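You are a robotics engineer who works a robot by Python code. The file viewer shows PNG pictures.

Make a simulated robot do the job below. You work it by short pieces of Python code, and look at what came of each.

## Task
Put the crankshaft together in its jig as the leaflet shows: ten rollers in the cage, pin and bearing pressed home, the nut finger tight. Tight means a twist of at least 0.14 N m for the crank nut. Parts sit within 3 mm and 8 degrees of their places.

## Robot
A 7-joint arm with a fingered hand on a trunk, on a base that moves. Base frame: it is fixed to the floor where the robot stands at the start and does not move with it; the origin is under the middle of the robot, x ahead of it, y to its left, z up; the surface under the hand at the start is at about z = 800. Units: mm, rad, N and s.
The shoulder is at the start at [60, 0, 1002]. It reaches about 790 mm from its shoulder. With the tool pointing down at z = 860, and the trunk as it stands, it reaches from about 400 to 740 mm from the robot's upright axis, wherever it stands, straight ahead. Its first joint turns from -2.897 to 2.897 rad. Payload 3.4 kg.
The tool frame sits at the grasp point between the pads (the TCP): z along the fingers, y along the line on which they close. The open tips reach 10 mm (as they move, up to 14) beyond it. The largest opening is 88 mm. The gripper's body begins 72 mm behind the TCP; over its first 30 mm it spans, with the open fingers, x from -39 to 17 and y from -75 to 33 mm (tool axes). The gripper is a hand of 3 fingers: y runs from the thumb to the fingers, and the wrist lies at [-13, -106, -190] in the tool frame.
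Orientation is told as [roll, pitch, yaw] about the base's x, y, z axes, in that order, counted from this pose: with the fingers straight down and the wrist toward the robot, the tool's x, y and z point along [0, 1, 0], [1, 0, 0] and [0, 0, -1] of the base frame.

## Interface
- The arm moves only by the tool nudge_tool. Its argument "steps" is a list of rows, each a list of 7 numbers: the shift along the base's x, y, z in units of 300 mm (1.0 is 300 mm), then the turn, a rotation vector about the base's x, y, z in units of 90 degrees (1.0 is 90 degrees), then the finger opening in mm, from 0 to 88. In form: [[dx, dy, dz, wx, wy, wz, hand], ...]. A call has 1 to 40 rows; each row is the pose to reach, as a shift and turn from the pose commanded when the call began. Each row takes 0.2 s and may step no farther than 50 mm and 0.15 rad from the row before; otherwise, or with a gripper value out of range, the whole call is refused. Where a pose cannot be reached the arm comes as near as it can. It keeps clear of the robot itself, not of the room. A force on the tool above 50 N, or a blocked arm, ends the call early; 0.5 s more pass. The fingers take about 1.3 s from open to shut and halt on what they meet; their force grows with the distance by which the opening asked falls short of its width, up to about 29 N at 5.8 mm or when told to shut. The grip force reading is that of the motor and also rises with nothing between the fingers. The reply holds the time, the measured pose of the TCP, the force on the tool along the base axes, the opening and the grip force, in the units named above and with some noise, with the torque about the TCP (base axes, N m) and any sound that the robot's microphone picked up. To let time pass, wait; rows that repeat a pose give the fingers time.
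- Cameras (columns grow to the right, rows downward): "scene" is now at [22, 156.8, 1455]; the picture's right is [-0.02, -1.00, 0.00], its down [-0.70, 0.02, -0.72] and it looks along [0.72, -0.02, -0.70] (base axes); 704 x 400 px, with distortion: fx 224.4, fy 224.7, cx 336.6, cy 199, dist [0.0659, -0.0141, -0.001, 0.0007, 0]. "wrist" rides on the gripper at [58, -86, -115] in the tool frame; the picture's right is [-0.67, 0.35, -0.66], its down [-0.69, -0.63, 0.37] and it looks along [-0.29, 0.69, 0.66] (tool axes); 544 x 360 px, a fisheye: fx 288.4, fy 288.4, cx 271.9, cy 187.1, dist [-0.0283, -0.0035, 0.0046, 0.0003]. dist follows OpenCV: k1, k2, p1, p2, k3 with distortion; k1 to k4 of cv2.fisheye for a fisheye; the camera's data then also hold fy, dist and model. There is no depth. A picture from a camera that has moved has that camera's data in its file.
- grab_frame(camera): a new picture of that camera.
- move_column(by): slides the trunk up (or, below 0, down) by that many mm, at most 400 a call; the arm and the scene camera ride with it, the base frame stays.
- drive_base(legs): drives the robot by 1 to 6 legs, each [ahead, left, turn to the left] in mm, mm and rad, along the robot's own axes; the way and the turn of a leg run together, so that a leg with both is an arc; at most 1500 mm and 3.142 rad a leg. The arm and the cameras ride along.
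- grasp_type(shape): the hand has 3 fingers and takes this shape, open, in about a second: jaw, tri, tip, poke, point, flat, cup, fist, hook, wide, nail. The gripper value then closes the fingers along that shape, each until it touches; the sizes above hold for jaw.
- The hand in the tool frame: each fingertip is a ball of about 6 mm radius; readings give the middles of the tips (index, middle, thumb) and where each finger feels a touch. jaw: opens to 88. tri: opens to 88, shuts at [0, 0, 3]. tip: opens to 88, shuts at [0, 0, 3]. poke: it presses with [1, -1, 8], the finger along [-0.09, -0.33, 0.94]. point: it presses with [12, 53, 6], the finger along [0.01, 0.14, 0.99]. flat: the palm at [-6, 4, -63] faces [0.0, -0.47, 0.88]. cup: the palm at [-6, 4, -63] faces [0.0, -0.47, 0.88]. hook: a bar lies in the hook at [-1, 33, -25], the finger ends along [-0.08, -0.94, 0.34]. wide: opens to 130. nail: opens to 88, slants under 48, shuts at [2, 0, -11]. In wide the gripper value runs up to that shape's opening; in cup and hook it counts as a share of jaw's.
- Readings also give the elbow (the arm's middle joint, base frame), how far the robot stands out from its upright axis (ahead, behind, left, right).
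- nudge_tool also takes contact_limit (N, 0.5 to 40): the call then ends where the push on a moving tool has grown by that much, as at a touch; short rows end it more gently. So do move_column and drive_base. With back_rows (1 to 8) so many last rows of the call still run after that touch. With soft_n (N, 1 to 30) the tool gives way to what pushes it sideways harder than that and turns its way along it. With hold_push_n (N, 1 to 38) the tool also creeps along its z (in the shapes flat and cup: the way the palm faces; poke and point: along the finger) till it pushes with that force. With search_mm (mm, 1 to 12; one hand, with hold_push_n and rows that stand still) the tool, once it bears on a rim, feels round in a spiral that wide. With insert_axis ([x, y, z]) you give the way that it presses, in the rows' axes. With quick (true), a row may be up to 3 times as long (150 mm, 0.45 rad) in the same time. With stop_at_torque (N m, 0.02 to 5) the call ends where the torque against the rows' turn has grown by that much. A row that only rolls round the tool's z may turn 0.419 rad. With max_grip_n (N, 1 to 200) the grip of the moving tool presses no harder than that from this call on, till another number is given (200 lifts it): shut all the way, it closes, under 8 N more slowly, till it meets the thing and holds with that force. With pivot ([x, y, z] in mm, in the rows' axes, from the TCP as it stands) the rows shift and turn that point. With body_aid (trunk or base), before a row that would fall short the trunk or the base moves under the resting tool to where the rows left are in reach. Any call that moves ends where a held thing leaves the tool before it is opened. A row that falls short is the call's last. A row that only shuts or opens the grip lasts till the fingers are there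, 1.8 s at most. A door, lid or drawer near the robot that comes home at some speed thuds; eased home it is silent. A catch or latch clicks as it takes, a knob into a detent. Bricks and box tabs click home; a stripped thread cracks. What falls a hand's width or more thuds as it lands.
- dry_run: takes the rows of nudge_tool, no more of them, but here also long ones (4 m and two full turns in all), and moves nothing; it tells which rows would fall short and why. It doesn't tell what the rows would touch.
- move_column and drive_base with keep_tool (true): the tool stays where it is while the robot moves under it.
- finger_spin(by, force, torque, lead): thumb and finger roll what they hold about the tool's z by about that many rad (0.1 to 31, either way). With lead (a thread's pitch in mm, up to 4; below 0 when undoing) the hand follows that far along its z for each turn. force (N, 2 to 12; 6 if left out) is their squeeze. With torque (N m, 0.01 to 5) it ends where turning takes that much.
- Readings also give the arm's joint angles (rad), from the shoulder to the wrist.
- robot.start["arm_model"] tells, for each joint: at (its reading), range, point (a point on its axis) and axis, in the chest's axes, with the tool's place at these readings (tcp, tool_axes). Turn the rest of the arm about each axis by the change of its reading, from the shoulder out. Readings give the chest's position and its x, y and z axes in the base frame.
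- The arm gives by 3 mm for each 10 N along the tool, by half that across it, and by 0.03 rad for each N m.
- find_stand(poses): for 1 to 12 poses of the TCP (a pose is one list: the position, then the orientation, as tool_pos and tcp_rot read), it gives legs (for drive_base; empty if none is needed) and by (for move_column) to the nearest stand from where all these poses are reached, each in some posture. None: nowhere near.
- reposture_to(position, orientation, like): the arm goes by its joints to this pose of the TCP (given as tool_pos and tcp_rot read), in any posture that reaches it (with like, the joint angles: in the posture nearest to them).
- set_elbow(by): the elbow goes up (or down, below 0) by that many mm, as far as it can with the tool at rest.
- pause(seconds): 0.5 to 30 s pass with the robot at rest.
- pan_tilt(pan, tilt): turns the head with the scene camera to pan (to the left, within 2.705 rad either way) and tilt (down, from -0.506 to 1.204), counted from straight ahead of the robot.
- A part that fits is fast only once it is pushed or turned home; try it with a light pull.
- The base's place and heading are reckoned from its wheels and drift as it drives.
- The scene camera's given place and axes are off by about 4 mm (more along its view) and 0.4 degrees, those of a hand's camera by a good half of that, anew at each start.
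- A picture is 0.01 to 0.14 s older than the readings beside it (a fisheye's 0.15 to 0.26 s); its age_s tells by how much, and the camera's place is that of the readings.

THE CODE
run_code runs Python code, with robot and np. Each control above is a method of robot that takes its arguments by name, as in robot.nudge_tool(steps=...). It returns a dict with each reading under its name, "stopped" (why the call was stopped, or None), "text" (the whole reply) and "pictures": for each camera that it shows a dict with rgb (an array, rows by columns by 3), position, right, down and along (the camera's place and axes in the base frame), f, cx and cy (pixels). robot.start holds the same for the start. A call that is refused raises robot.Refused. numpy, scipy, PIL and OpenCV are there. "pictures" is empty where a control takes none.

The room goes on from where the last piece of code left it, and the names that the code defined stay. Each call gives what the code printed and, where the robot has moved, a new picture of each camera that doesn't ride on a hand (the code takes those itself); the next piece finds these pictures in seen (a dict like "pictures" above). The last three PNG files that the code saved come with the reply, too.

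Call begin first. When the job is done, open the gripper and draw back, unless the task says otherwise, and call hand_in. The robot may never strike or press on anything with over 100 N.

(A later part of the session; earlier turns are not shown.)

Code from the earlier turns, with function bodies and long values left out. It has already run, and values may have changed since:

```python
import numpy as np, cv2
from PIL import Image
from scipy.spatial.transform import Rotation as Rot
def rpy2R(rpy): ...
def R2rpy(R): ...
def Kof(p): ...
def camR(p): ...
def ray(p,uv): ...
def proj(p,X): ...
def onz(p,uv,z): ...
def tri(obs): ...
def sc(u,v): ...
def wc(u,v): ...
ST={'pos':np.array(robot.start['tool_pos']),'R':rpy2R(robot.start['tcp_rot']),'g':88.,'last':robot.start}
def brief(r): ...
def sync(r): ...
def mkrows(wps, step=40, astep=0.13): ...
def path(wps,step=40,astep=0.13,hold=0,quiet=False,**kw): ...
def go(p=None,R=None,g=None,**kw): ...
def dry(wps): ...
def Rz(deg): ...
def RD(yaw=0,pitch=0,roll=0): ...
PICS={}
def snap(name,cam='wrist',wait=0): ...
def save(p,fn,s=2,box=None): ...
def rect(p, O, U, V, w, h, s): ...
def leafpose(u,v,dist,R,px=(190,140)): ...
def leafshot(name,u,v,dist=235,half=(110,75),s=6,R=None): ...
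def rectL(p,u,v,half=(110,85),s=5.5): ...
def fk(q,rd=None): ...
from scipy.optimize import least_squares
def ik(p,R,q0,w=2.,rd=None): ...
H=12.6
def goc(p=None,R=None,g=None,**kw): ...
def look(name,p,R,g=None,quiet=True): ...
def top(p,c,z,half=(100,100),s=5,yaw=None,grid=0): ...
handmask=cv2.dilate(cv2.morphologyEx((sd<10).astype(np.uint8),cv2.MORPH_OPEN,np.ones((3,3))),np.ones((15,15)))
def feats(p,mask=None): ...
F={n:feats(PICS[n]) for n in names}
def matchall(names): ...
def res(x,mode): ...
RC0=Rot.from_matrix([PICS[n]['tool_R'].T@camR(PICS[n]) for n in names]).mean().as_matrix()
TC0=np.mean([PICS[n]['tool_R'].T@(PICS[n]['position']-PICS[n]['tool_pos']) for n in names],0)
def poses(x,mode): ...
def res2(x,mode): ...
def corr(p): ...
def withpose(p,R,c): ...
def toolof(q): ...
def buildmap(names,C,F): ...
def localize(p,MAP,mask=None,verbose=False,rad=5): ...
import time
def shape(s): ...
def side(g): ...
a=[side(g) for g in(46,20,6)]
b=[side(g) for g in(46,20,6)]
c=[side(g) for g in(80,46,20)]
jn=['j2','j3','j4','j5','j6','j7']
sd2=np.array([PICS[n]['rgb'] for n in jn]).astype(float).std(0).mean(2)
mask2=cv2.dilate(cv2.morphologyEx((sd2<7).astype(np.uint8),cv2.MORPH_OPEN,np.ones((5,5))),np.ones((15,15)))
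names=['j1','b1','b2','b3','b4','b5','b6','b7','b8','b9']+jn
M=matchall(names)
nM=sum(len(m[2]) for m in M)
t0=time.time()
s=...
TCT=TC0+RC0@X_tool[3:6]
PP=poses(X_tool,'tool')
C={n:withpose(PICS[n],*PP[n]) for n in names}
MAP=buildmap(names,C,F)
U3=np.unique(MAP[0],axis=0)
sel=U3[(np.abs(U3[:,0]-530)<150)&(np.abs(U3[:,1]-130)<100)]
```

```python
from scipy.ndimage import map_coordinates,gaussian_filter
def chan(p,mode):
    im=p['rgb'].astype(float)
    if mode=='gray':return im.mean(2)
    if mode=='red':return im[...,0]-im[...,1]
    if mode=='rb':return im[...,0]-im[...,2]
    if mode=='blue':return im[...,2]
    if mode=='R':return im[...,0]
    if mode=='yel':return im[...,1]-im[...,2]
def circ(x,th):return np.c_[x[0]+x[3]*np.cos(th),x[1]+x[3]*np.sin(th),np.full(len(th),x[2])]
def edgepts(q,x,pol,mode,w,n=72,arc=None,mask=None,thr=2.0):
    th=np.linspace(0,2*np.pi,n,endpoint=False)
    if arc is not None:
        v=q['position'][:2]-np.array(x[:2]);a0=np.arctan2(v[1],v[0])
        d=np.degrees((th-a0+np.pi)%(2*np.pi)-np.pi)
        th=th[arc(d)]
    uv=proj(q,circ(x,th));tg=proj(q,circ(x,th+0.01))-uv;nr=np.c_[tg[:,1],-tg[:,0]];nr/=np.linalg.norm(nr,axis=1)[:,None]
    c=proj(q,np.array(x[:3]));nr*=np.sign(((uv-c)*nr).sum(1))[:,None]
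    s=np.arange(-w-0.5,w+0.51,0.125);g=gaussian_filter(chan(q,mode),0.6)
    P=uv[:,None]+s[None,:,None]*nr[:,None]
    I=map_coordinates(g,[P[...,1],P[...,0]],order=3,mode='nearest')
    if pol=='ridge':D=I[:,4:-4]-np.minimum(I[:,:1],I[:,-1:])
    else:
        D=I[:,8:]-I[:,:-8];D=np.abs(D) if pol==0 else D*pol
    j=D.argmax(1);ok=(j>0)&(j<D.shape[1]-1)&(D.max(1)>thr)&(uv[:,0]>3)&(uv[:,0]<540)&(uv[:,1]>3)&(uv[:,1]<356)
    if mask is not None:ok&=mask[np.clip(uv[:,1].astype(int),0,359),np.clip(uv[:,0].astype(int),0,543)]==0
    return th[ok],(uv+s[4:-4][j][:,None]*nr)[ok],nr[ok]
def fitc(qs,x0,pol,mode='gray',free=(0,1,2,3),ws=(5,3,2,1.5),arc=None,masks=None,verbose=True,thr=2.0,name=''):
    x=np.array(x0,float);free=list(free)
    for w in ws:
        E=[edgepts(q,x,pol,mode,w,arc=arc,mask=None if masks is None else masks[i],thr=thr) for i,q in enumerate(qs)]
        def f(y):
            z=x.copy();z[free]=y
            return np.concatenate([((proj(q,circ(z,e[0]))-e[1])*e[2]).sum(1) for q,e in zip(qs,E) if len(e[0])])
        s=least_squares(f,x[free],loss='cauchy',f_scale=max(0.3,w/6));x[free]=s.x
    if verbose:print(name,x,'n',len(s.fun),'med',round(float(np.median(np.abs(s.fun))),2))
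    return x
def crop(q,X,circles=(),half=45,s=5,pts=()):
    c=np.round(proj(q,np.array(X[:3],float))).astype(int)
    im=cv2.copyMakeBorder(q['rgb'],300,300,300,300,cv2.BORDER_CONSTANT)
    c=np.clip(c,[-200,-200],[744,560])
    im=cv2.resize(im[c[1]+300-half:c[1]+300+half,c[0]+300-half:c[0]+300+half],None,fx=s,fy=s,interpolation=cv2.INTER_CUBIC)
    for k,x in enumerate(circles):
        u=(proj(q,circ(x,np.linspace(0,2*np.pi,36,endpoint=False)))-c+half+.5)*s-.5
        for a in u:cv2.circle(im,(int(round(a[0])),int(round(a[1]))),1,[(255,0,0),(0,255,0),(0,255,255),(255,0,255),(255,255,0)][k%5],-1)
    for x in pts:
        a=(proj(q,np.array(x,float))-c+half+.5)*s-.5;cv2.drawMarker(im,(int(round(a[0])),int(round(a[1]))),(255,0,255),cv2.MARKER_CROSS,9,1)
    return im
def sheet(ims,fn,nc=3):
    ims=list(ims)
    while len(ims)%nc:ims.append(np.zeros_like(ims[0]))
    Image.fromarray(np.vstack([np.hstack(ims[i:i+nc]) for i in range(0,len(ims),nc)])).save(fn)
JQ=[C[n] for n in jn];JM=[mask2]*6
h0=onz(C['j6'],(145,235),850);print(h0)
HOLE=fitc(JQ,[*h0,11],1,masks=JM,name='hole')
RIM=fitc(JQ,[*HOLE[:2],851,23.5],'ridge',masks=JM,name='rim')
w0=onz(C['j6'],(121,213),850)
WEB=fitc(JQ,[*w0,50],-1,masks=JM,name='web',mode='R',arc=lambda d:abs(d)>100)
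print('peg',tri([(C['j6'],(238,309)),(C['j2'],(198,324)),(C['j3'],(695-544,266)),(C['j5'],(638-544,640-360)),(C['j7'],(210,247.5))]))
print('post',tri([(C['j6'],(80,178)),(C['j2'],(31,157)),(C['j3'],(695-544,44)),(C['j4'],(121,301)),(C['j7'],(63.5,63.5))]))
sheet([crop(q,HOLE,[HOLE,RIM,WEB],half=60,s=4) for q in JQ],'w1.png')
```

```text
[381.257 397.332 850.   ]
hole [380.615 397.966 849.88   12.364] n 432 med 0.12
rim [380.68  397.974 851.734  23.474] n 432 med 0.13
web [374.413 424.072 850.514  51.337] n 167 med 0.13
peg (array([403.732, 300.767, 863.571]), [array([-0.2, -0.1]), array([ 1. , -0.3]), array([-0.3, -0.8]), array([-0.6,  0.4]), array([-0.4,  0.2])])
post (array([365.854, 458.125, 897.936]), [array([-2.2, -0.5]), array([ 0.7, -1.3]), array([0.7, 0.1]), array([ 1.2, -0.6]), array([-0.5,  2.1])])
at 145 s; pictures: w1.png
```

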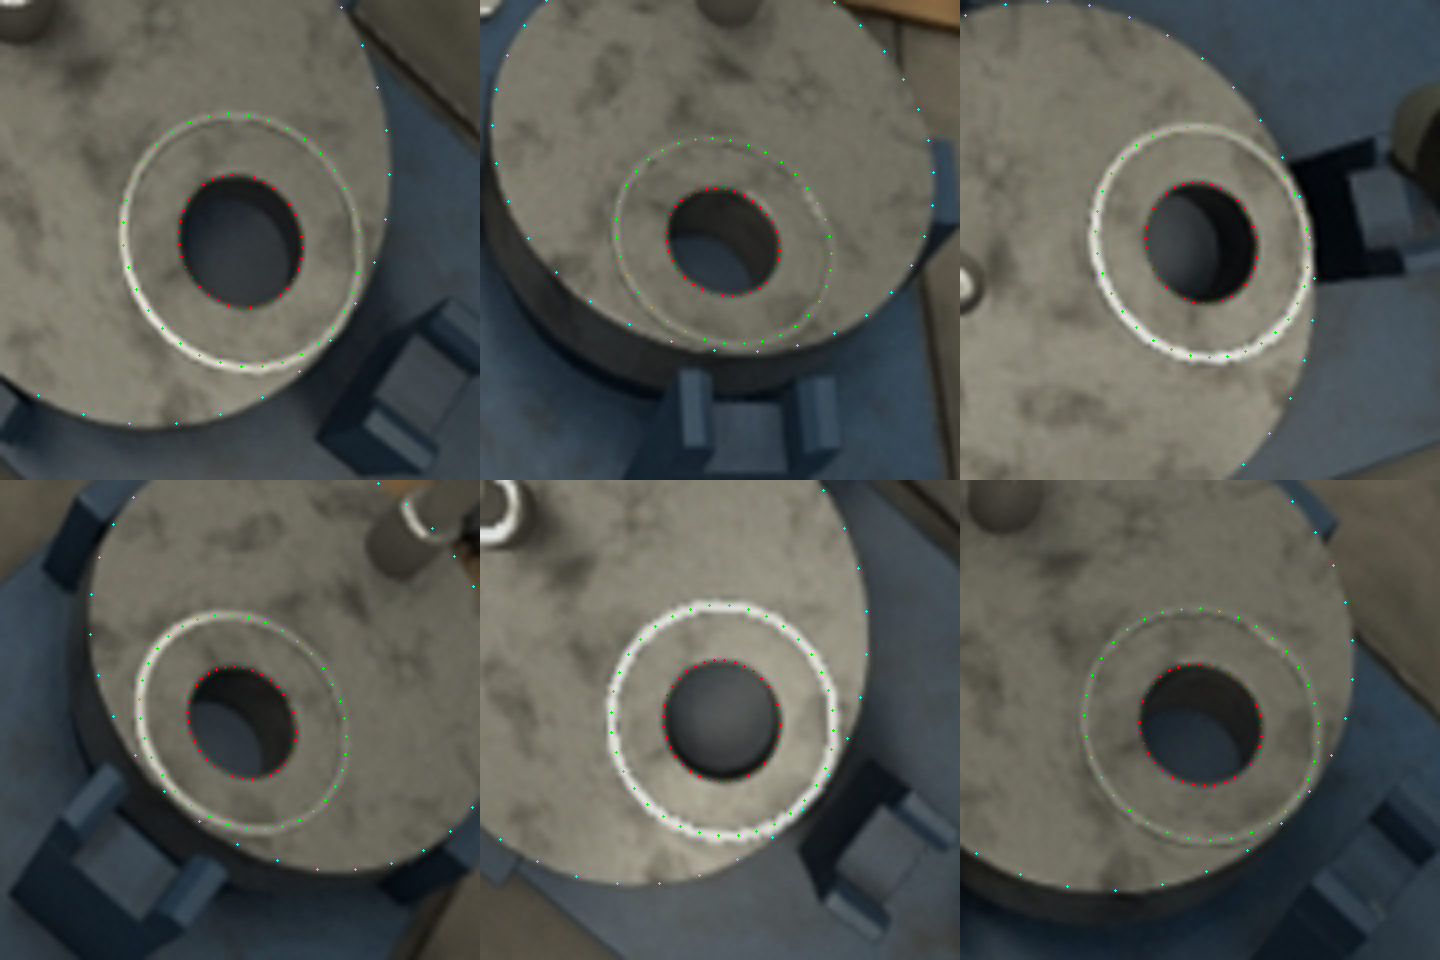

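```python
bn=['b1','b2','b3','b4','b5','b6','b7','b8','b9'];BQ=[C[n] for n in bn];BM=[handmask]*9
def g0(n,uv,z,r):return [*onz(C[n],wc(*uv),z),r]
W1o=fitc(BQ,g0('b1',(121,391),815,21.5),-1,'R',masks=BM,name='W1o');W1i=fitc(BQ,[*W1o[:3],12],1,'R',masks=BM,name='W1i')
W2o=fitc(BQ,g0('b1',(238,504),815,21.5),-1,'R',masks=BM,name='W2o');W2i=fitc(BQ,[*W2o[:3],12],1,'R',masks=BM,name='W2i')
SWo=fitc(BQ,g0('b1',(95,660),808,13),-1,'blue',masks=BM,name='SWo',thr=8);SWi=fitc(BQ,[*SWo[:3],6.5],1,'blue',masks=BM,name='SWi',thr=8)
PIN=fitc(BQ,g0('b1',(174,563),862,11),-1,'blue',masks=BM,name='pin',thr=5,ws=(8,5,3,2))
BRo=fitc(BQ,g0('b1',(447,344),821,19),-1,'red',masks=BM,name='bearing red o',thr=5);BRi=fitc(BQ,[*BRo[:3],13],1,'red',masks=BM,name='bearing red i',thr=5)
GRi=fitc(BQ,g0('b1',(361,418),818,8),-1,'blue',masks=BM,name='gear i',thr=3)
GRi=fitc(BQ,[*GRi[:3],8],1,'blue',masks=BM,name='gear i',thr=2)
NUTi=fitc(BQ,g0('b1',(253,358),815,6),1,'R',masks=BM,name='nut i',thr=3)
sheet([crop(C[n],x,cs,half=36,s=4) for x,cs in[(W1o,[W1o,W1i]),(SWo,[SWo,SWi]),(PIN,[PIN]),(BRo,[BRo,BRi]),(GRi,[GRi]),(NUTi,[NUTi])] for n in('b3','b4','b2','b7','b8')],'w1.png',5)
```

```text
W1o [480.557 195.325 814.723  21.715] n 473 med 0.12
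W1i [480.473 195.342 814.602  12.582] n 481 med 0.13
W2o [497.976 122.309 814.594  21.707] n 491 med 0.13
W2i [497.958 122.277 814.555  12.546] n 563 med 0.13
SWo [397.563 111.191 807.227  12.758] n 349 med 0.12
SWi [397.483 111.217 807.201   6.717] n 411 med 0.12
pin [449.445 119.675 863.636   9.752] n 400 med 0.24
bearing red o [655.209 122.098 819.269  19.536] n 511 med 0.12
bearing red i [655.337 122.05  818.979  14.226] n 529 med 0.12
gear i [578.429 118.842 806.177   8.641] n 236 med 0.14
gear i [578.536 118.809 817.26    8.602] n 481 med 0.13
nut i [548.313 175.177 814.633   6.214] n 556 med 0.13
at 145 s; pictures: w1.png
```

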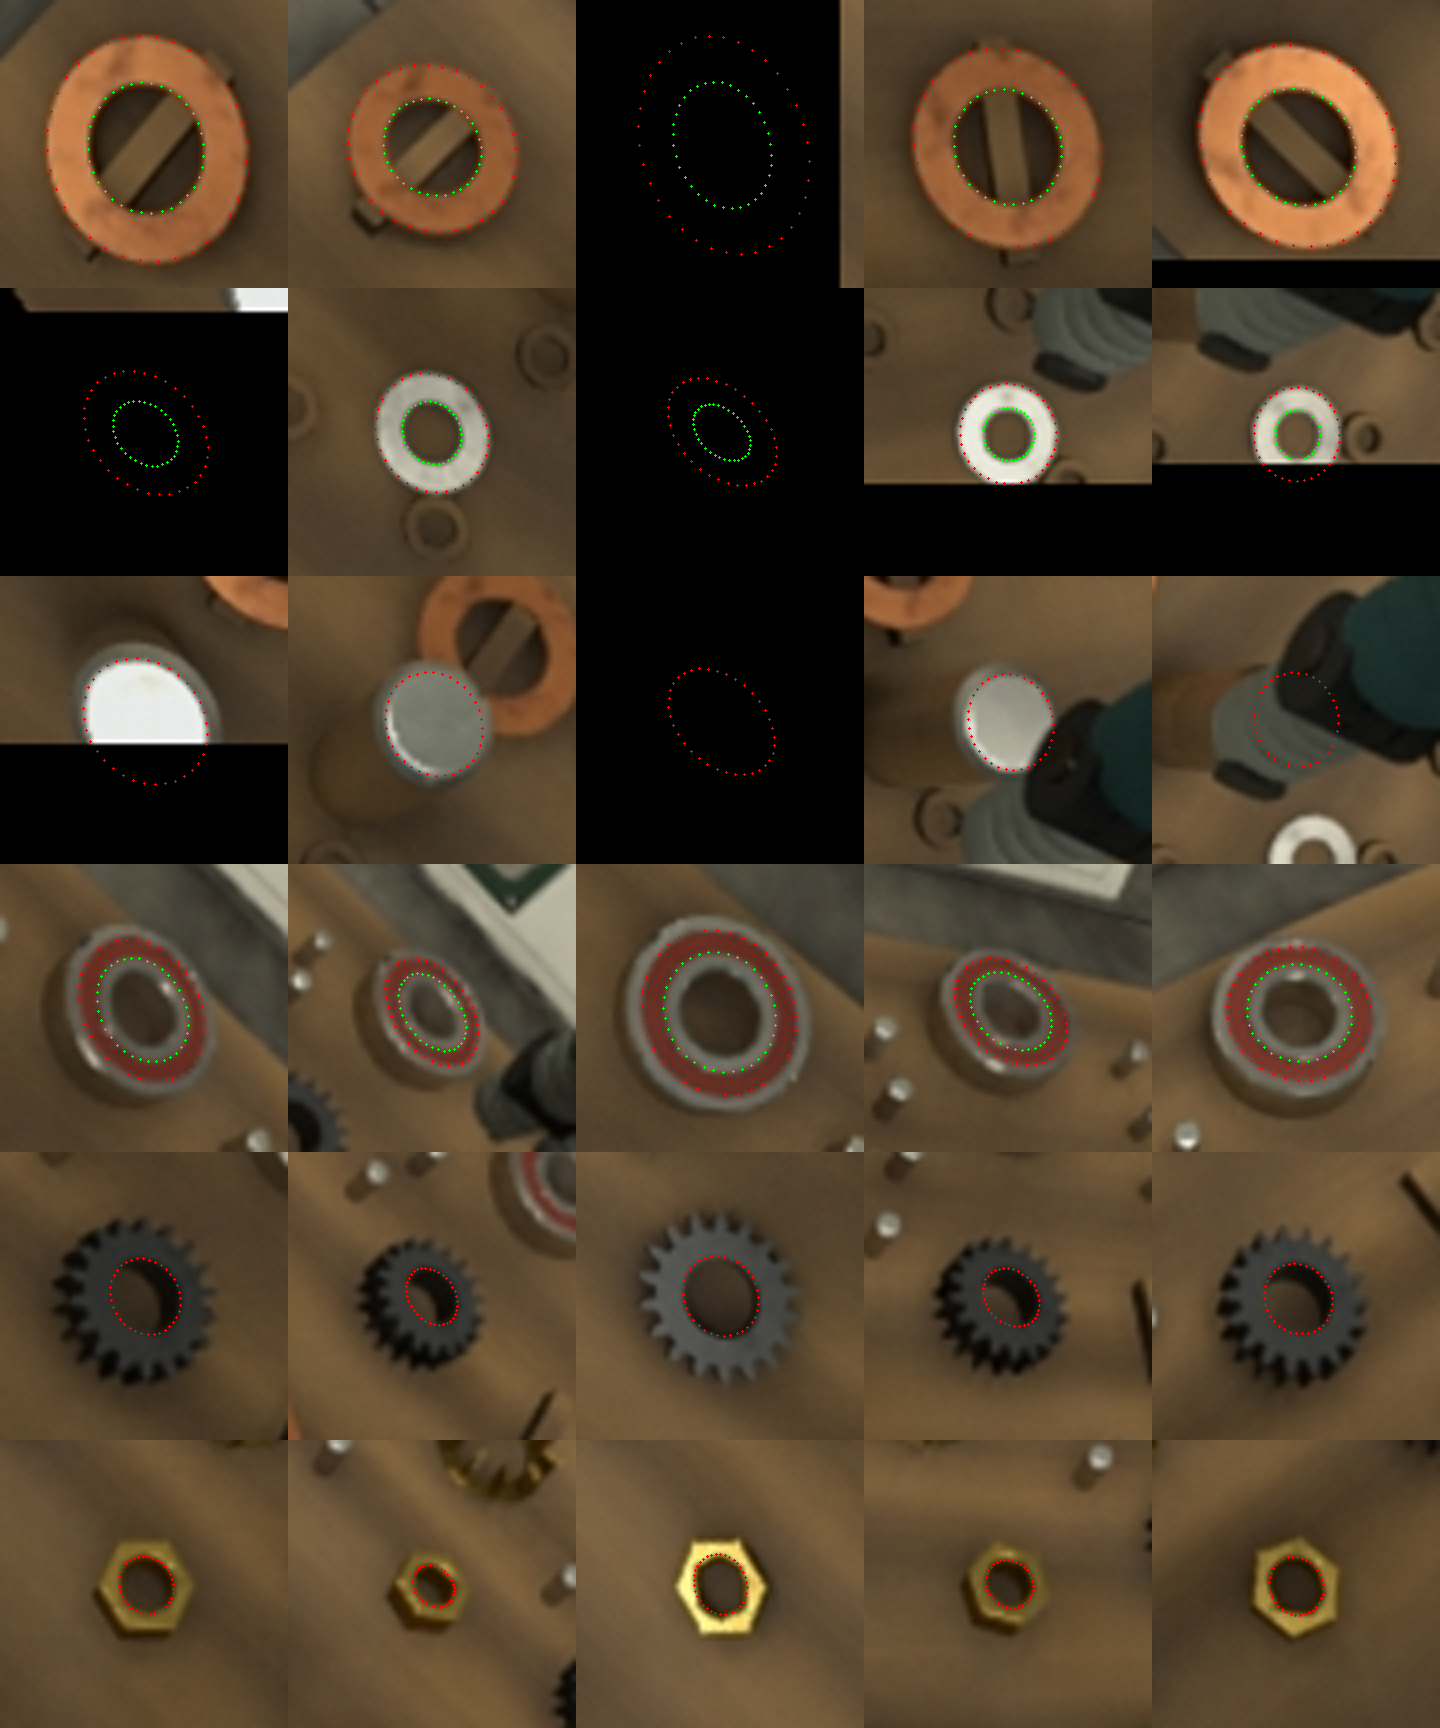

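```python
CG0=onz(C['b2'],wc(127,433),810);print(CG0)
goc([450,250,950],RD(H),quiet=True)
go(g=40,quiet=True)
def lk(name,p,R,g=None,verbose=True):
    pic=look(name,p,R,g);C[name]=localize(pic,MAP,verbose=verbose);return C[name]
lk('c1',[CG0[0]+40,CG0[1]-15,880],RD(H,15))
lk('c2',[CG0[0]+0,CG0[1]-10,865],RD(H,0))
lk('c3',[CG0[0]-20,CG0[1]-0,865],RD(H,-15))
lk('c4',[CG0[0]+0,CG0[1]-0,870],RD(H+50,0))
sheet([crop(C[n],CG0,half=45,s=7) for n in('c1','c2','c3','c4')],'w1.png',2)
```

```text
[602.592 205.629 810.   ]
loc 335 [ 0.587  1.591  0.599 -1.103 -0.595  0.249] 0.2976468127547065
loc 433 [-0.519  0.085 -0.625 -0.035 -0.041 -0.105] 0.23891063468676066
loc 439 [-0.17  -1.114  0.001 -0.667 -0.148 -0.055] 0.21934435506793193
loc 442 [ 0.326  0.569  1.09  -1.155 -0.076  0.322] 0.30201283222419306
at 155 s; pictures: scene, w1.png
```

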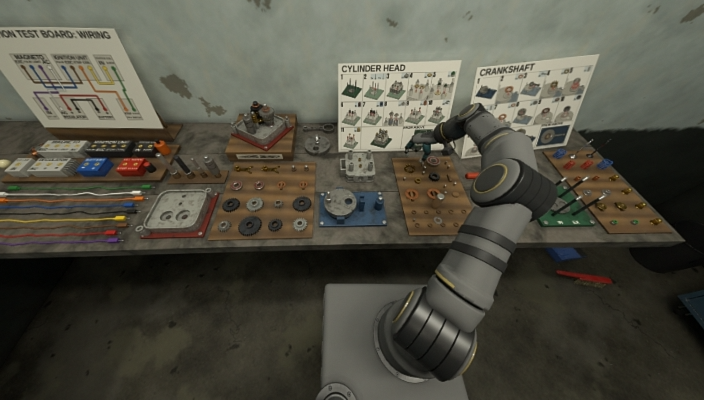

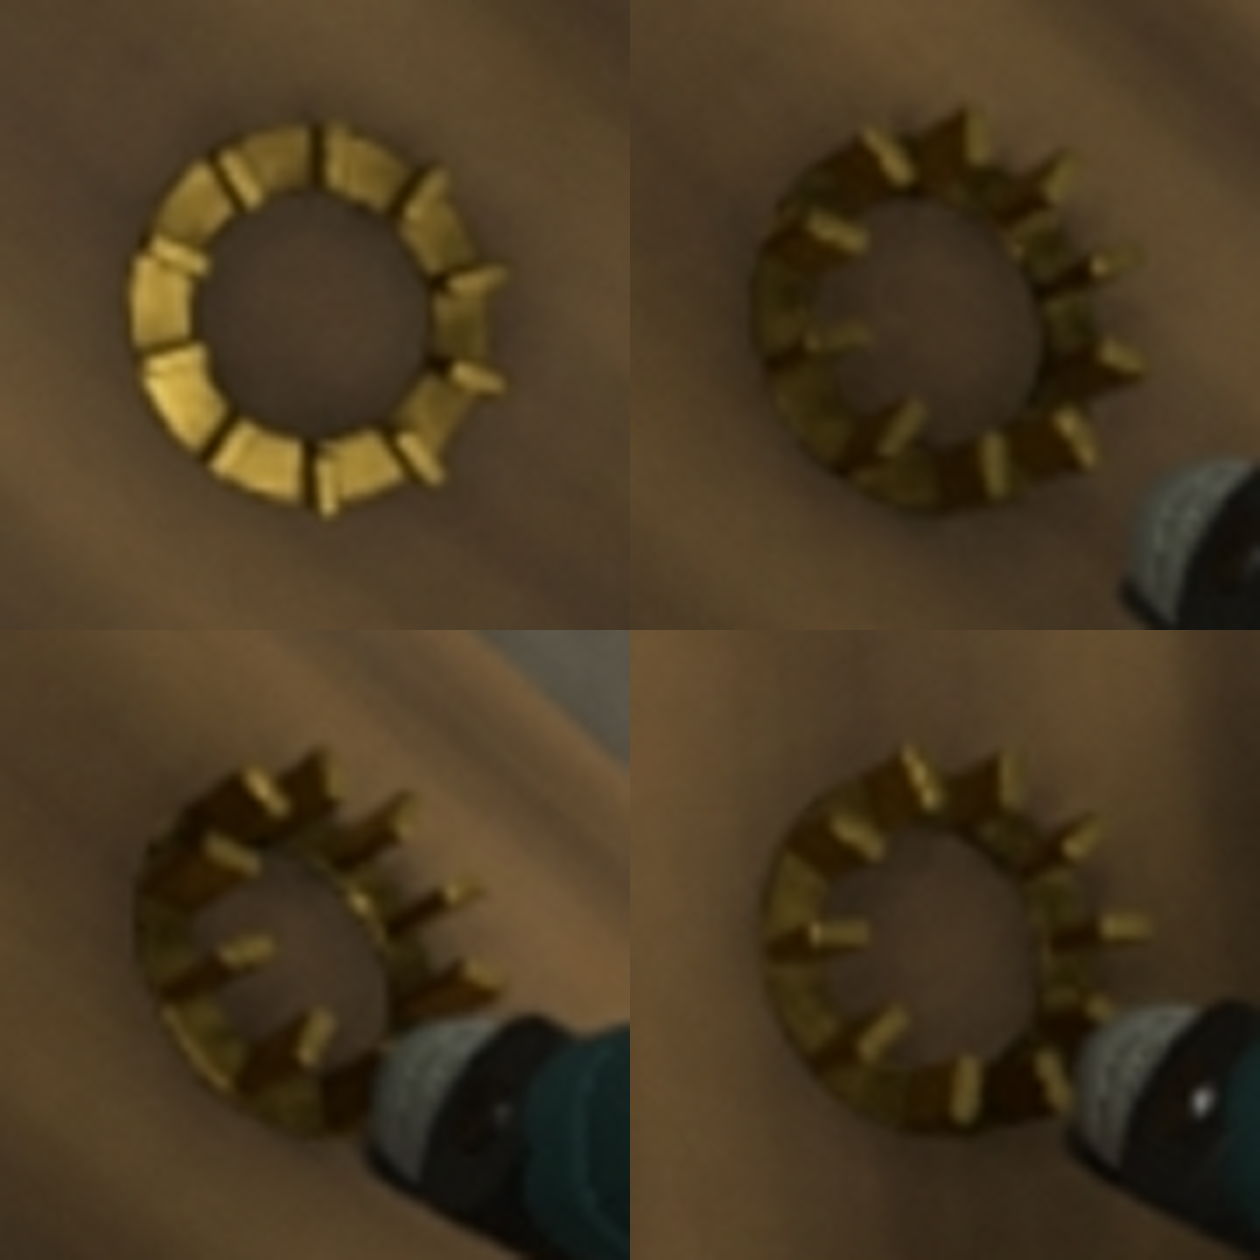

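```python
CGo=fitc([C['c1'],C['b2']],[*CG0[:2],807,18],-1,'yel',name='cage o',free=(0,1,3));CGi=fitc([C['c1'],C['b2']],[*CGo[:3],12.5],1,'yel',name='cage i',free=(0,1,3))
def cp(n,u,v,X=CG0,half=45,s=7):
    c=np.round(proj(C[n],np.array(X[:3],float)));return (C[n],(np.array([u,v])+.5)/s-.5+c-half)
for a,b,c in [((180,258),(838-630,232),(232,856-630)),((175,362),(838-630,338),(245,952-630)),((240,178),(886-630,155),(264,792-630)),((477,378),(1120-630,357),(477,978-630)),((420,458),(1076-630,440),None)]:
    o=[cp('c1',*a),cp('c2',*b)]+([cp('c3',*c)] if c else [])
    X,e=tri(o);print(X,np.hypot(*(X[:2]-CGo[:2])),np.degrees(np.arctan2(*(X[:2]-CGo[:2])[::-1])),np.abs(e).max())
# rollers
R0s=[onz(C['b1'],wc(*uv),817) for uv in[(204,279),(332,348),(369,333),(383,309),(497,405),(485,436),(352,514),(418,545),(308,552)]]+[onz(C['b4'],wc(68,465),817)]
def blob(q,X,r=7):
    c=proj(q,X);g=gaussian_filter(chan(q,'blue'),0.5)
    for it in range(3):
        u0,v0=np.round(c).astype(int)
        if not(r<u0<543-r and r<v0<359-r):return None
        w=g[v0-r:v0+r+1,u0-r:u0+r+1];yy,xx=np.mgrid[-r:r+1,-r:r+1];m=(xx**2+yy**2)<=r*r
        bg=np.percentile(w[m],25);pk=w[m].max()
        if pk-bg<25:return None
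        t=np.clip((w-bg-12)/min(30,pk-bg-12),0,1)*m
        c=np.array([u0+(t*xx).sum()/t.sum(),v0+(t*yy).sum()/t.sum()])
    return c
ROL=[]
for X in R0s:
    obs=[]
    for n in bn:
        u=blob(C[n],X)
        if u is not None and handmask[int(u[1]),int(u[0])]==0 and np.linalg.norm(u-proj(C[n],X))<4:obs.append((C[n],u))
    X,e=tri(obs);ROL.append(X);print(X,len(obs),np.abs(e).max())
sheet([crop(C[n],ROL[i],[[*ROL[i],3],[*ROL[i][:2],805.2,3]],half=18,s=12) for n in('c1','c2','c3') for i in(0,1,2)],'w1.png',3)
```

```text
cage o [602.253 205.659 807.     18.786] n 131 med 0.14
cage i [602.258 205.646 807.     12.882] n 131 med 0.14
[593.978 219.167 818.254] 15.841634743160514 121.48901701517207 0.3
[587.461 211.952 817.86 ] 16.07461300372483 156.9500956746297 0.3
[603.413 221.537 817.864] 15.920894662975744 85.81864547824355 0.4
[610.567 192.266 817.05 ] 15.763430238357238 -58.16540572972094 0.3
[600.812 189.789 817.258] 15.935054125819494 -95.18706221569104 0.1
[546.135 222.708 819.598] 7 0.2
[587.427 156.812 819.458] 6 0.5
[613.614 153.341 819.186] 6 0.4
[631.878 160.71  819.175] 5 0.2
[659.063  75.23  819.177] 5 0.2
[637.257  67.77  819.343] 6 0.3
[540.152  84.681 818.929] 6 0.4
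[557.516  51.564 818.717] 5 0.4
[508.994  85.662 818.588] 5 0.3
[378.761 185.5   819.332] 4 0.3
at 155 s; pictures: w1.png
```

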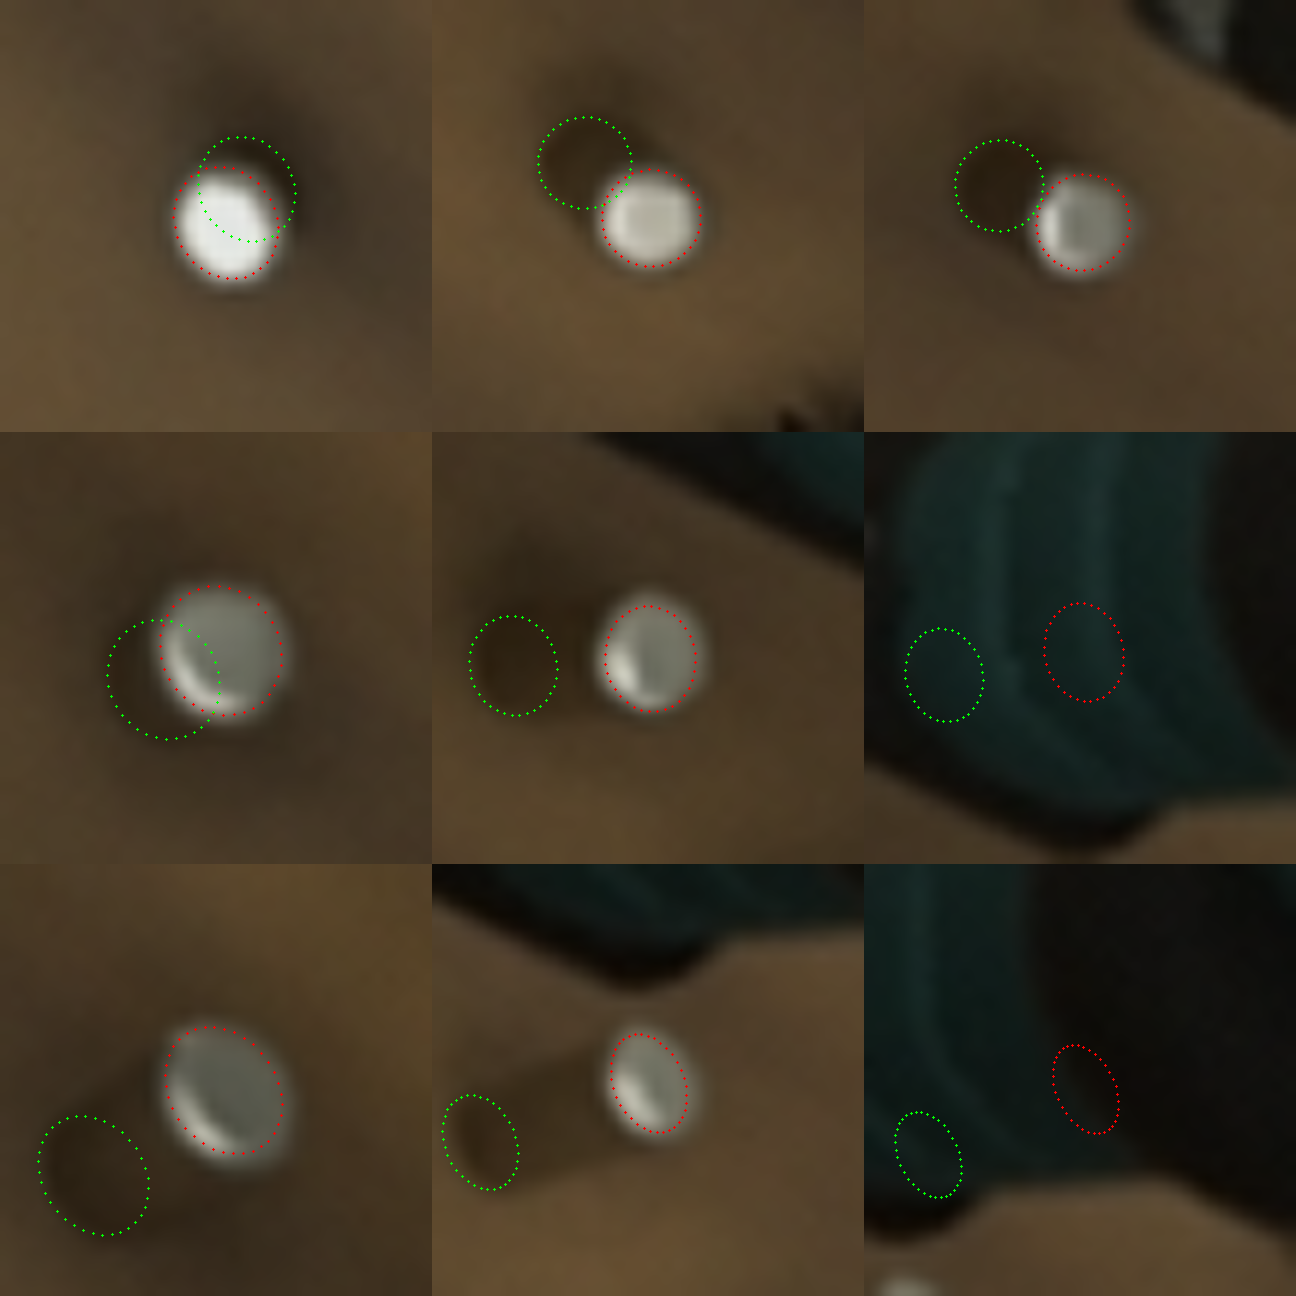

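```python
ZB=805.2
def touch(dz,step=1.0,lim=2.0,g=None,quiet=False,**kw):
    r=go(ST['pos']+[0,0,-dz],None,g,step=step,contact_limit=lim,quiet=True,**kw)
    if not quiet:brief(r)
    return r
def rest(t=0.5,quiet=True):
    r=robot.pause(seconds=t);ST['last']=r
    if not quiet:print(r['text'])
    return r
def here(name='t',wait=0.5,verbose=False):
    rest(wait);p=snap(name);q=localize(p,MAP,verbose=verbose);C[name]=q;return q
goc([560,200,900],RD(H),quiet=True)
shape('tri')
goc([430,190,880],RD(H+90),46,quiet=True)
goc([435,195,825],RD(H+90),46,quiet=True)
q=here(verbose=True);print(toolof(q)[0],ST['last']['tool_pos'],ST['last']['fingertips'])
save(q,'w1.png')
```

```text
loc 17 [-0.263  0.83  -1.614 -1.21   1.283 -0.041] 0.31171121153549375
[433.618 195.427 824.591] [435.5, 195.2, 824.4] [[7.2, 28.5, 3.8], [-6.5, 28.8, 3.5], [1.2, -30.0, 2.7]]
at 163 s; pictures: scene, w1.png
```

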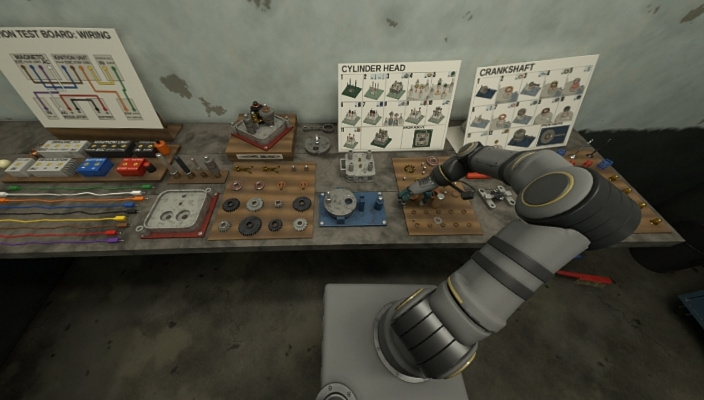

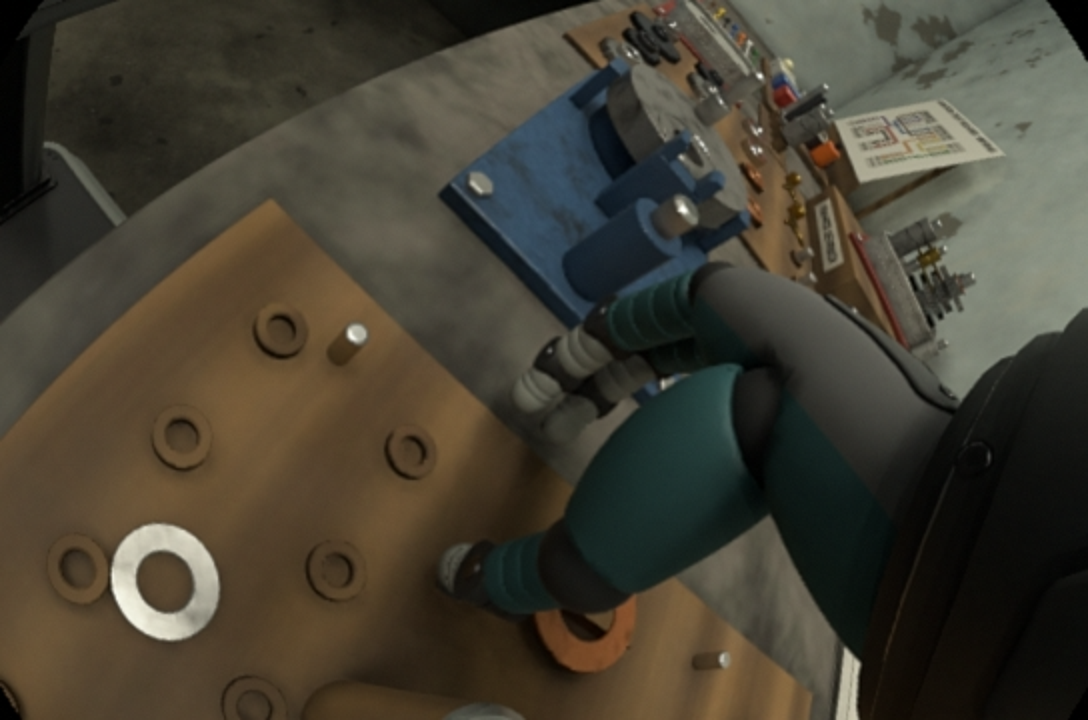

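```python
r=touch(14,1.0,2.0);print(r['text'])
r=rest(0.5,False)
q=here(verbose=True);print(toolof(q)[0])
goc(ST['pos']+[0,0,12],RD(H+90))
```

```text
stopped=stopped in row 11: the force on the tool changed by as much as was asked; the commanded pose now lies on the row's line, as far along as the tool got | clock=165.4 | tool_pos=[434.4, 193.8, 816.2] | tcp_rot=[0.003, 0.002, 1.791] | ft_force=[1.5, -0.3, 0.8] | ft_torque=[-0.05, 0.02, 0.0] | finger_gap=46.3 | grip_force=0.0 {'touch': [None, None, [2.2, -34.1, 9.4]], "joints allow a turn about the tool's z of": [6.283, -1.92], 'stopped in row 11': "the force on the tool changed by as much as was asked; the commanded pose now lies on the row's line, as far along as the tool got"}
stopped=stopped in row 11: the force on the tool changed by as much as was asked; the commanded pose now lies on the row's line, as far along as the tool got | clock=165.4 | tool_pos=[434.4, 193.8, 816.2] | tcp_rot=[0.003, 0.002, 1.791] | ft_force=[1.5, -0.3, 0.8] | ft_torque=[-0.05, 0.02, 0.0] | finger_gap=46.3 | grip_force=0.0 {'touch': [None, None, [2.2, -34.1, 9.4]], "joints allow a turn about the tool's z of": [6.283, -1.92], 'stopped in row 11': "the force on the tool changed by as much as was asked; the commanded pose now lies on the row's line, as far along as the tool got"}
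clock: 165.4
tool_pos: [434.4, 193.8, 816.2]
tcp_rot: [0.003, 0.002, 1.791]
ft_force: [1.5, -0.3, 0.8]
ft_torque: [-0.05, 0.02, 0.0]
finger_gap: 46.3
grip_force: 0.0
shape: tri
fingertips: [[7.2, 28.5, 3.8], [-6.5, 28.8, 3.5], [1.2, -30.0, 2.7]]
touch: [-, -, [2.2, -34.1, 9.4]]
joint angles: [0.984, 0.756, 0.663, 1.674, 0.164, 1.119, -2.072]
elbow: [205.7, 82.9, 1173.2]
joints allow a turn about the tool's z of: [6.283, -1.92]
trunk travel left (down, up): [-475.0, 115.0]
robot x, y, heading: [-9.5, 192.4, 0.218]
stands out: [496.0, 279.0, 280.0, 279.0]
chest position: [-8.0, 192.0, 1000.9]
chest axes: [[0.9773, 0.2118, 0.0003], [-0.2118, 0.9773, -0.0001], [-0.0003, 0.0, 1.0]]
head pan, tilt: [0.0, 0.949]
stopped in row 11: the force on the tool changed by as much as was asked; the commanded pose now lies on the row's line, as far along as the tool got
clock: 165.9
tool_pos: [434.4, 193.8, 816.2]
tcp_rot: [0.003, 0.0, 1.791]
ft_force: [-0.1, -0.4, 1.0]
mean force: [0.23, 0.02, 1.05]
ft_torque: [-0.05, -0.02, 0.03]
finger_gap: 46.3
grip_force: 0.1
shape: tri
fingertips: [[7.2, 28.5, 3.8], [-6.5, 28.8, 3.5], [1.2, -30.0, 2.7]]
touch: [-, -, [2.3, -32.6, 9.9]]
joint angles: [0.984, 0.756, 0.663, 1.674, 0.164, 1.119, -2.072]
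elbow: [205.7, 82.9, 1173.2]
trunk travel left (down, up): [-475.0, 115.0]
robot x, y, heading: [-9.5, 192.4, 0.218]
stands out: [496.0, 279.0, 280.0, 279.0]
chest position: [-8.0, 192.0, 1000.9]
chest axes: [[0.9773, 0.2118, 0.0003], [-0.2118, 0.9773, -0.0001], [-0.0003, 0.0, 1.0]]
head pan, tilt: [0.0, 0.949]
loc 20 [-0.511  0.918 -1.184 -0.032  0.57   0.426] 0.6574232471799988
[433.74  194.465 816.024]
stopped=None | clock=167.2 | tool_pos=[434.2, 195.1, 826.3] | tcp_rot=[0.003, 0.0, 1.791] | ft_force=[-0.5, 0.4, -0.3] | ft_torque=[0.02, -0.01, 0.0] | finger_gap=46.3 | grip_force=0.0 {"joints allow a turn about the tool's z of": [6.283, -1.92]}
at 167 s; pictures: scene
```

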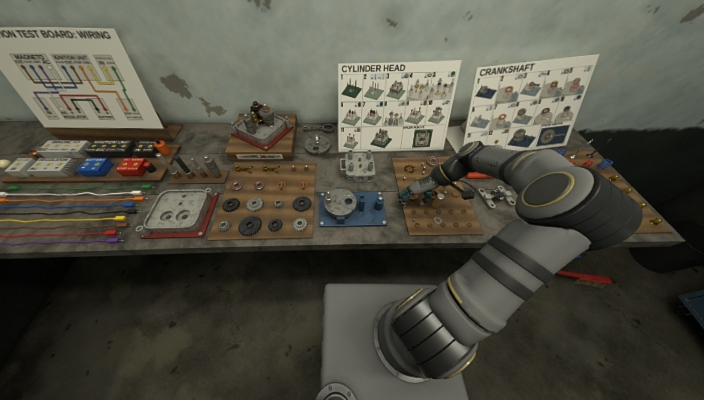

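```python
def intool(q,X):
    t,R=toolof(q);return R.T@(np.array(X[:3])-t)
def handm(p):
    # teal/black parts of the hand
    im=cv2.GaussianBlur(p['rgb'],(3,3),0).astype(int)
    return cv2.dilate(((im[...,1]>im[...,0]+8)).astype(np.uint8),np.ones((7,7)))
Rw=RD(H+75)
goc([440,197,850],RD(H+90),quiet=True)
goc([W1o[0],W1o[1],850],Rw,58,quiet=True)
goc([W1o[0],W1o[1],828],Rw,quiet=True)
q=here(verbose=True)
a=fitc([q],W1o,-1,'R',free=(0,1));b=fitc([q],W1i,1,'R',free=(0,1))
print(intool(q,a),intool(q,b),ST['last']['fingertips'])
sheet([crop(q,a,[a,b],half=100,s=5,pts=[toolof(q)[0]])],'w1.png',1)
```

```text
loc 53 [ 0.422 -0.047  0.443 -0.234  0.789  0.218] 0.20137925106914167
 [480.948 195.594 814.723  21.715] n 60 med 0.29
 [480.837 195.63  814.602  12.582] n 70 med 0.31
[ 0.522 -0.205 12.184] [ 0.635 -0.174 12.304] [[7.2, 34.8, 3.5], [-7.7, 35.1, 3.5], [-0.1, -36.3, 2.8]]
at 170 s; pictures: scene, w1.png
```

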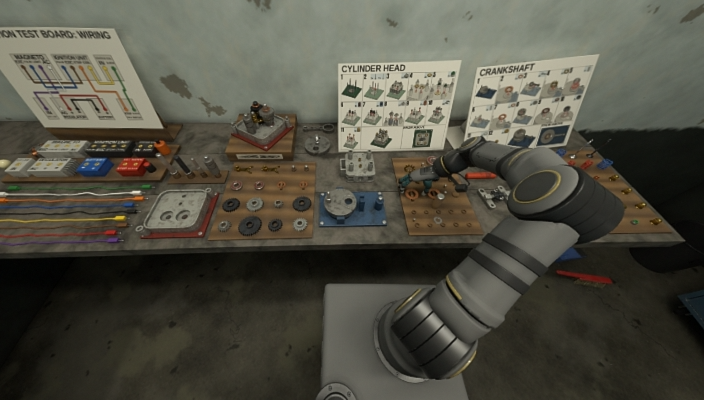

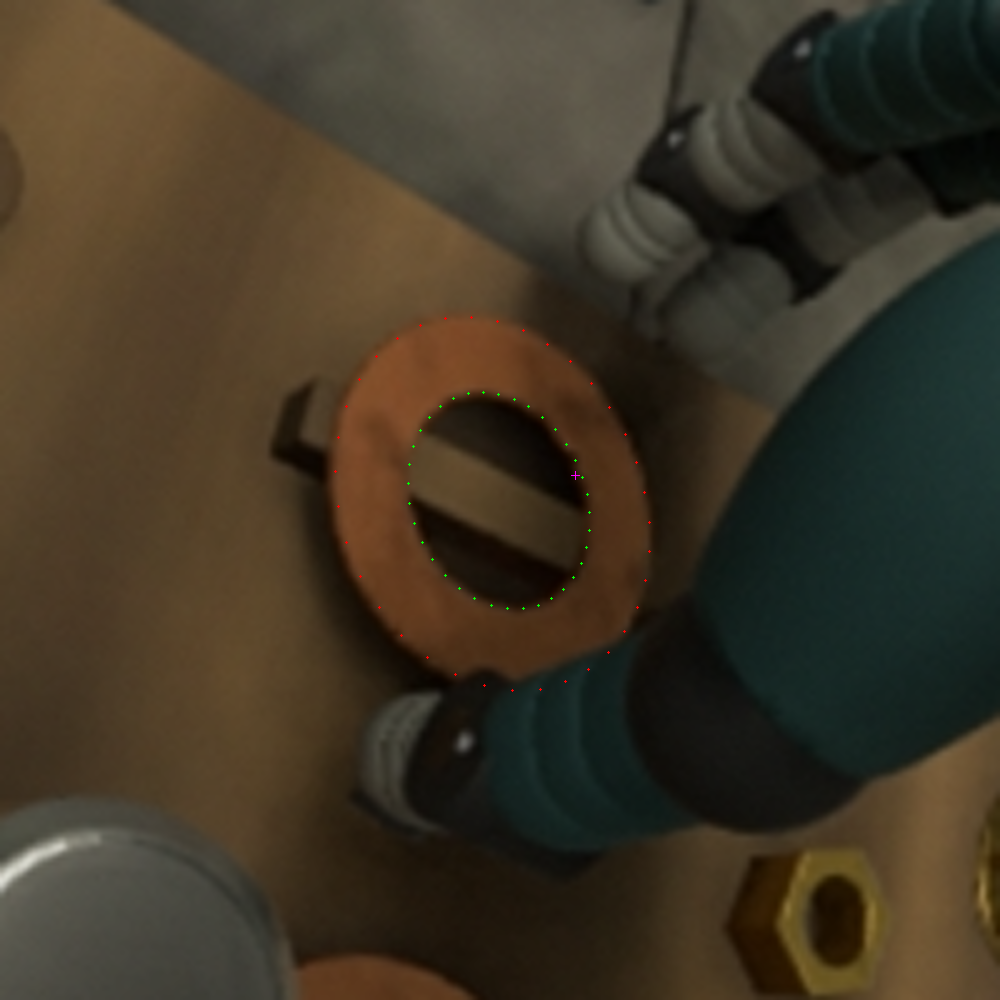

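```python
def mv_tool(d,**kw):
    return go(ST['pos']+ST['R']@np.array(d,float),**kw)
r=mv_tool([0.4,-0.7,9],step=2,contact_limit=3)
q=here();a=fitc([q],W1o,-1,'R',free=(0,1));print(intool(q,a))
r=go(g=30,max_grip_n=5,hold=3);print(r['fingertips'])
q=here('g1');a=fitc([q],W1o,-1,'R',free=(0,1));b=fitc([q],W1i,1,'R',free=(0,1));print(intool(q,a),intool(q,b))
im1=crop(q,a,[a,b],half=70,s=5)
r=go(ST['pos']+[0,0,20],step=5)
q2=here('g2');q2t=withpose(q2,camR(q),q['position'])
sheet([im1,crop(q2t,a,[a,b],half=70,s=5)],'w1.png',2);print(ST['last']['text'])
```

```text
stopped=None | clock=171.5 | tool_pos=[482.2, 195.5, 818.0] | tcp_rot=[0.001, -0.003, 1.53] | ft_force=[-0.1, -0.3, 0.4] | ft_torque=[0.01, -0.01, 0.01] | finger_gap=58.4 | grip_force=0.1 {"joints allow a turn about the tool's z of": [1.571, -1.92]}
 [481.091 195.777 814.723  21.715] n 56 med 0.32
[-0.097 -0.992  4.042]
stopped=stopped in row 3: the held thing left the tool; the commanded pose is now the measured one | clock=173.7 | tool_pos=[482.2, 195.4, 818.1] | tcp_rot=[0.001, -0.003, 1.53] | ft_force=[0.2, -1.0, 0.5] | ft_torque=[-0.04, 0.01, -0.01] | finger_gap=28.3 | grip_force=5.4 {'mean force': [0.11, -0.16, 0.12], 'touch': [None, None, [3.5, -19.4, 9.3]], "joints allow a turn about the tool's z of": [1.571, -1.92], 'stopped in row 3': 'the held thing left the tool; the commanded pose is now the measured one'}
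[[6.9, 19.5, 2.6], [-8.2, 18.7, 1.8], [0.5, -17.4, 2.1]]
 [480.896 191.999 814.723  21.715] n 28 med 0.45
 [481.167 198.477 814.602  12.582] n 39 med 0.47
[ 0.318 -5.663  3.838] [0.316 0.82  3.978]
stopped=None | clock=175.6 | tool_pos=[481.6, 198.1, 838.8] | tcp_rot=[0.001, -0.003, 1.53] | ft_force=[0.0, -0.7, -0.4] | ft_torque=[-0.01, 0.02, -0.01] | finger_gap=30.5 | grip_force=0.1 {"joints allow a turn about the tool's z of": [1.396, -1.92]}
clock: 176.1
tool_pos: [481.4, 198.2, 839.2]
tcp_rot: [0.001, -0.003, 1.53]
ft_force: [-0.8, -0.2, -0.2]
mean force: [-0.17, 0.01, 0.01]
ft_torque: [-0.01, 0.02, 0.02]
finger_gap: 30.5
grip_force: 0.0
shape: tri
fingertips: [[8.0, 21.1, 2.9], [-7.4, 20.5, 2.6], [0.2, -21.6, 2.0]]
joint angles: [0.937, 0.756, 0.641, 1.56, 0.248, 1.061, -1.866]
elbow: [212.5, 90.0, 1171.5]
trunk travel left (down, up): [-475.0, 115.0]
robot x, y, heading: [-9.5, 192.4, 0.218]
stands out: [525.0, 279.0, 280.0, 279.0]
chest position: [-7.9, 192.0, 1000.9]
chest axes: [[0.9773, 0.2118, 0.0002], [-0.2118, 0.9773, -0.0001], [-0.0002, 0.0, 1.0]]
head pan, tilt: [0.0, 0.949]
at 176 s; pictures: scene, w1.png
```

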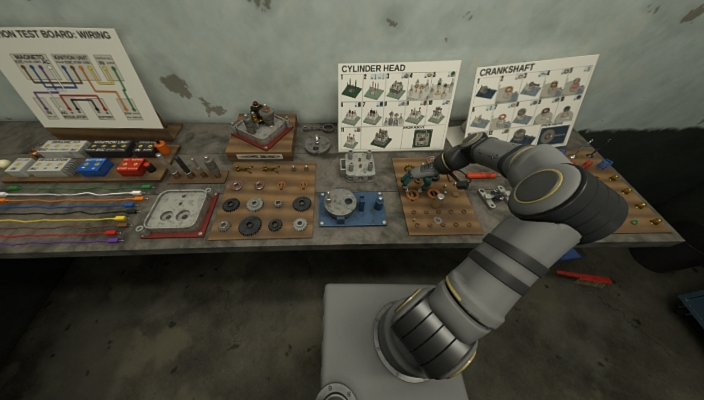

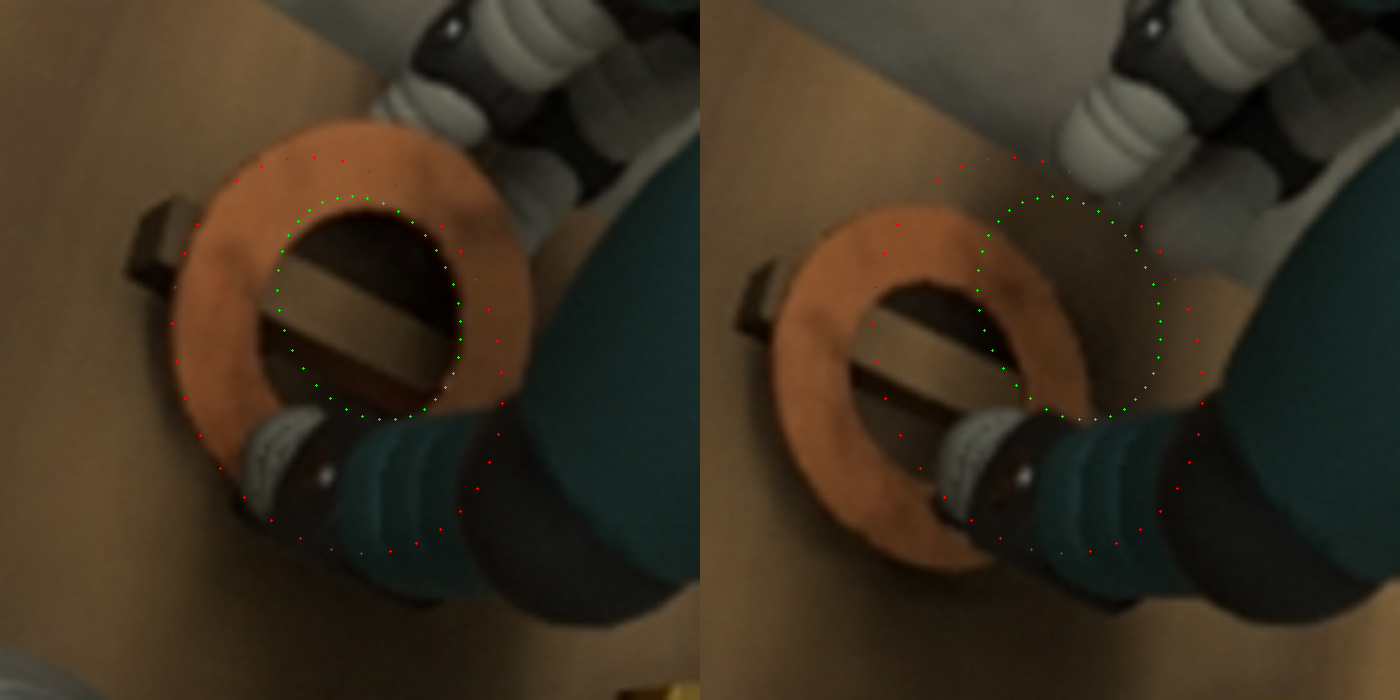

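```python
goc(ST['pos']+[0,0,45],None,58,quiet=True)
lk('k1',[470,195,885],RD(H+60));lk('k2',[480,190,885],RD(H));lk('k3',[440,200,885],RD(H,-15));lk('k4',[530,170,900],RD(H,10))
sheet([crop(C[n],W1o,[W1o,W1i],half=55,s=6) for n in('k1','k2','k3','k4')],'w1.png',2)
```

```text
loc 263 [ 1.235 -0.7   -0.194 -0.206  0.438  0.054] 0.18499684537435712
loc 571 [-1.909  0.614 -0.368  0.355  0.02   0.89 ] 0.1943236984028971
loc 503 [ 0.241  1.328 -1.722 -0.869 -0.394  0.549] 0.15696110115462147
loc 564 [-0.795  0.15  -0.819 -0.244  0.478  0.266] 0.18706952986502756
at 185 s; pictures: scene, w1.png
```

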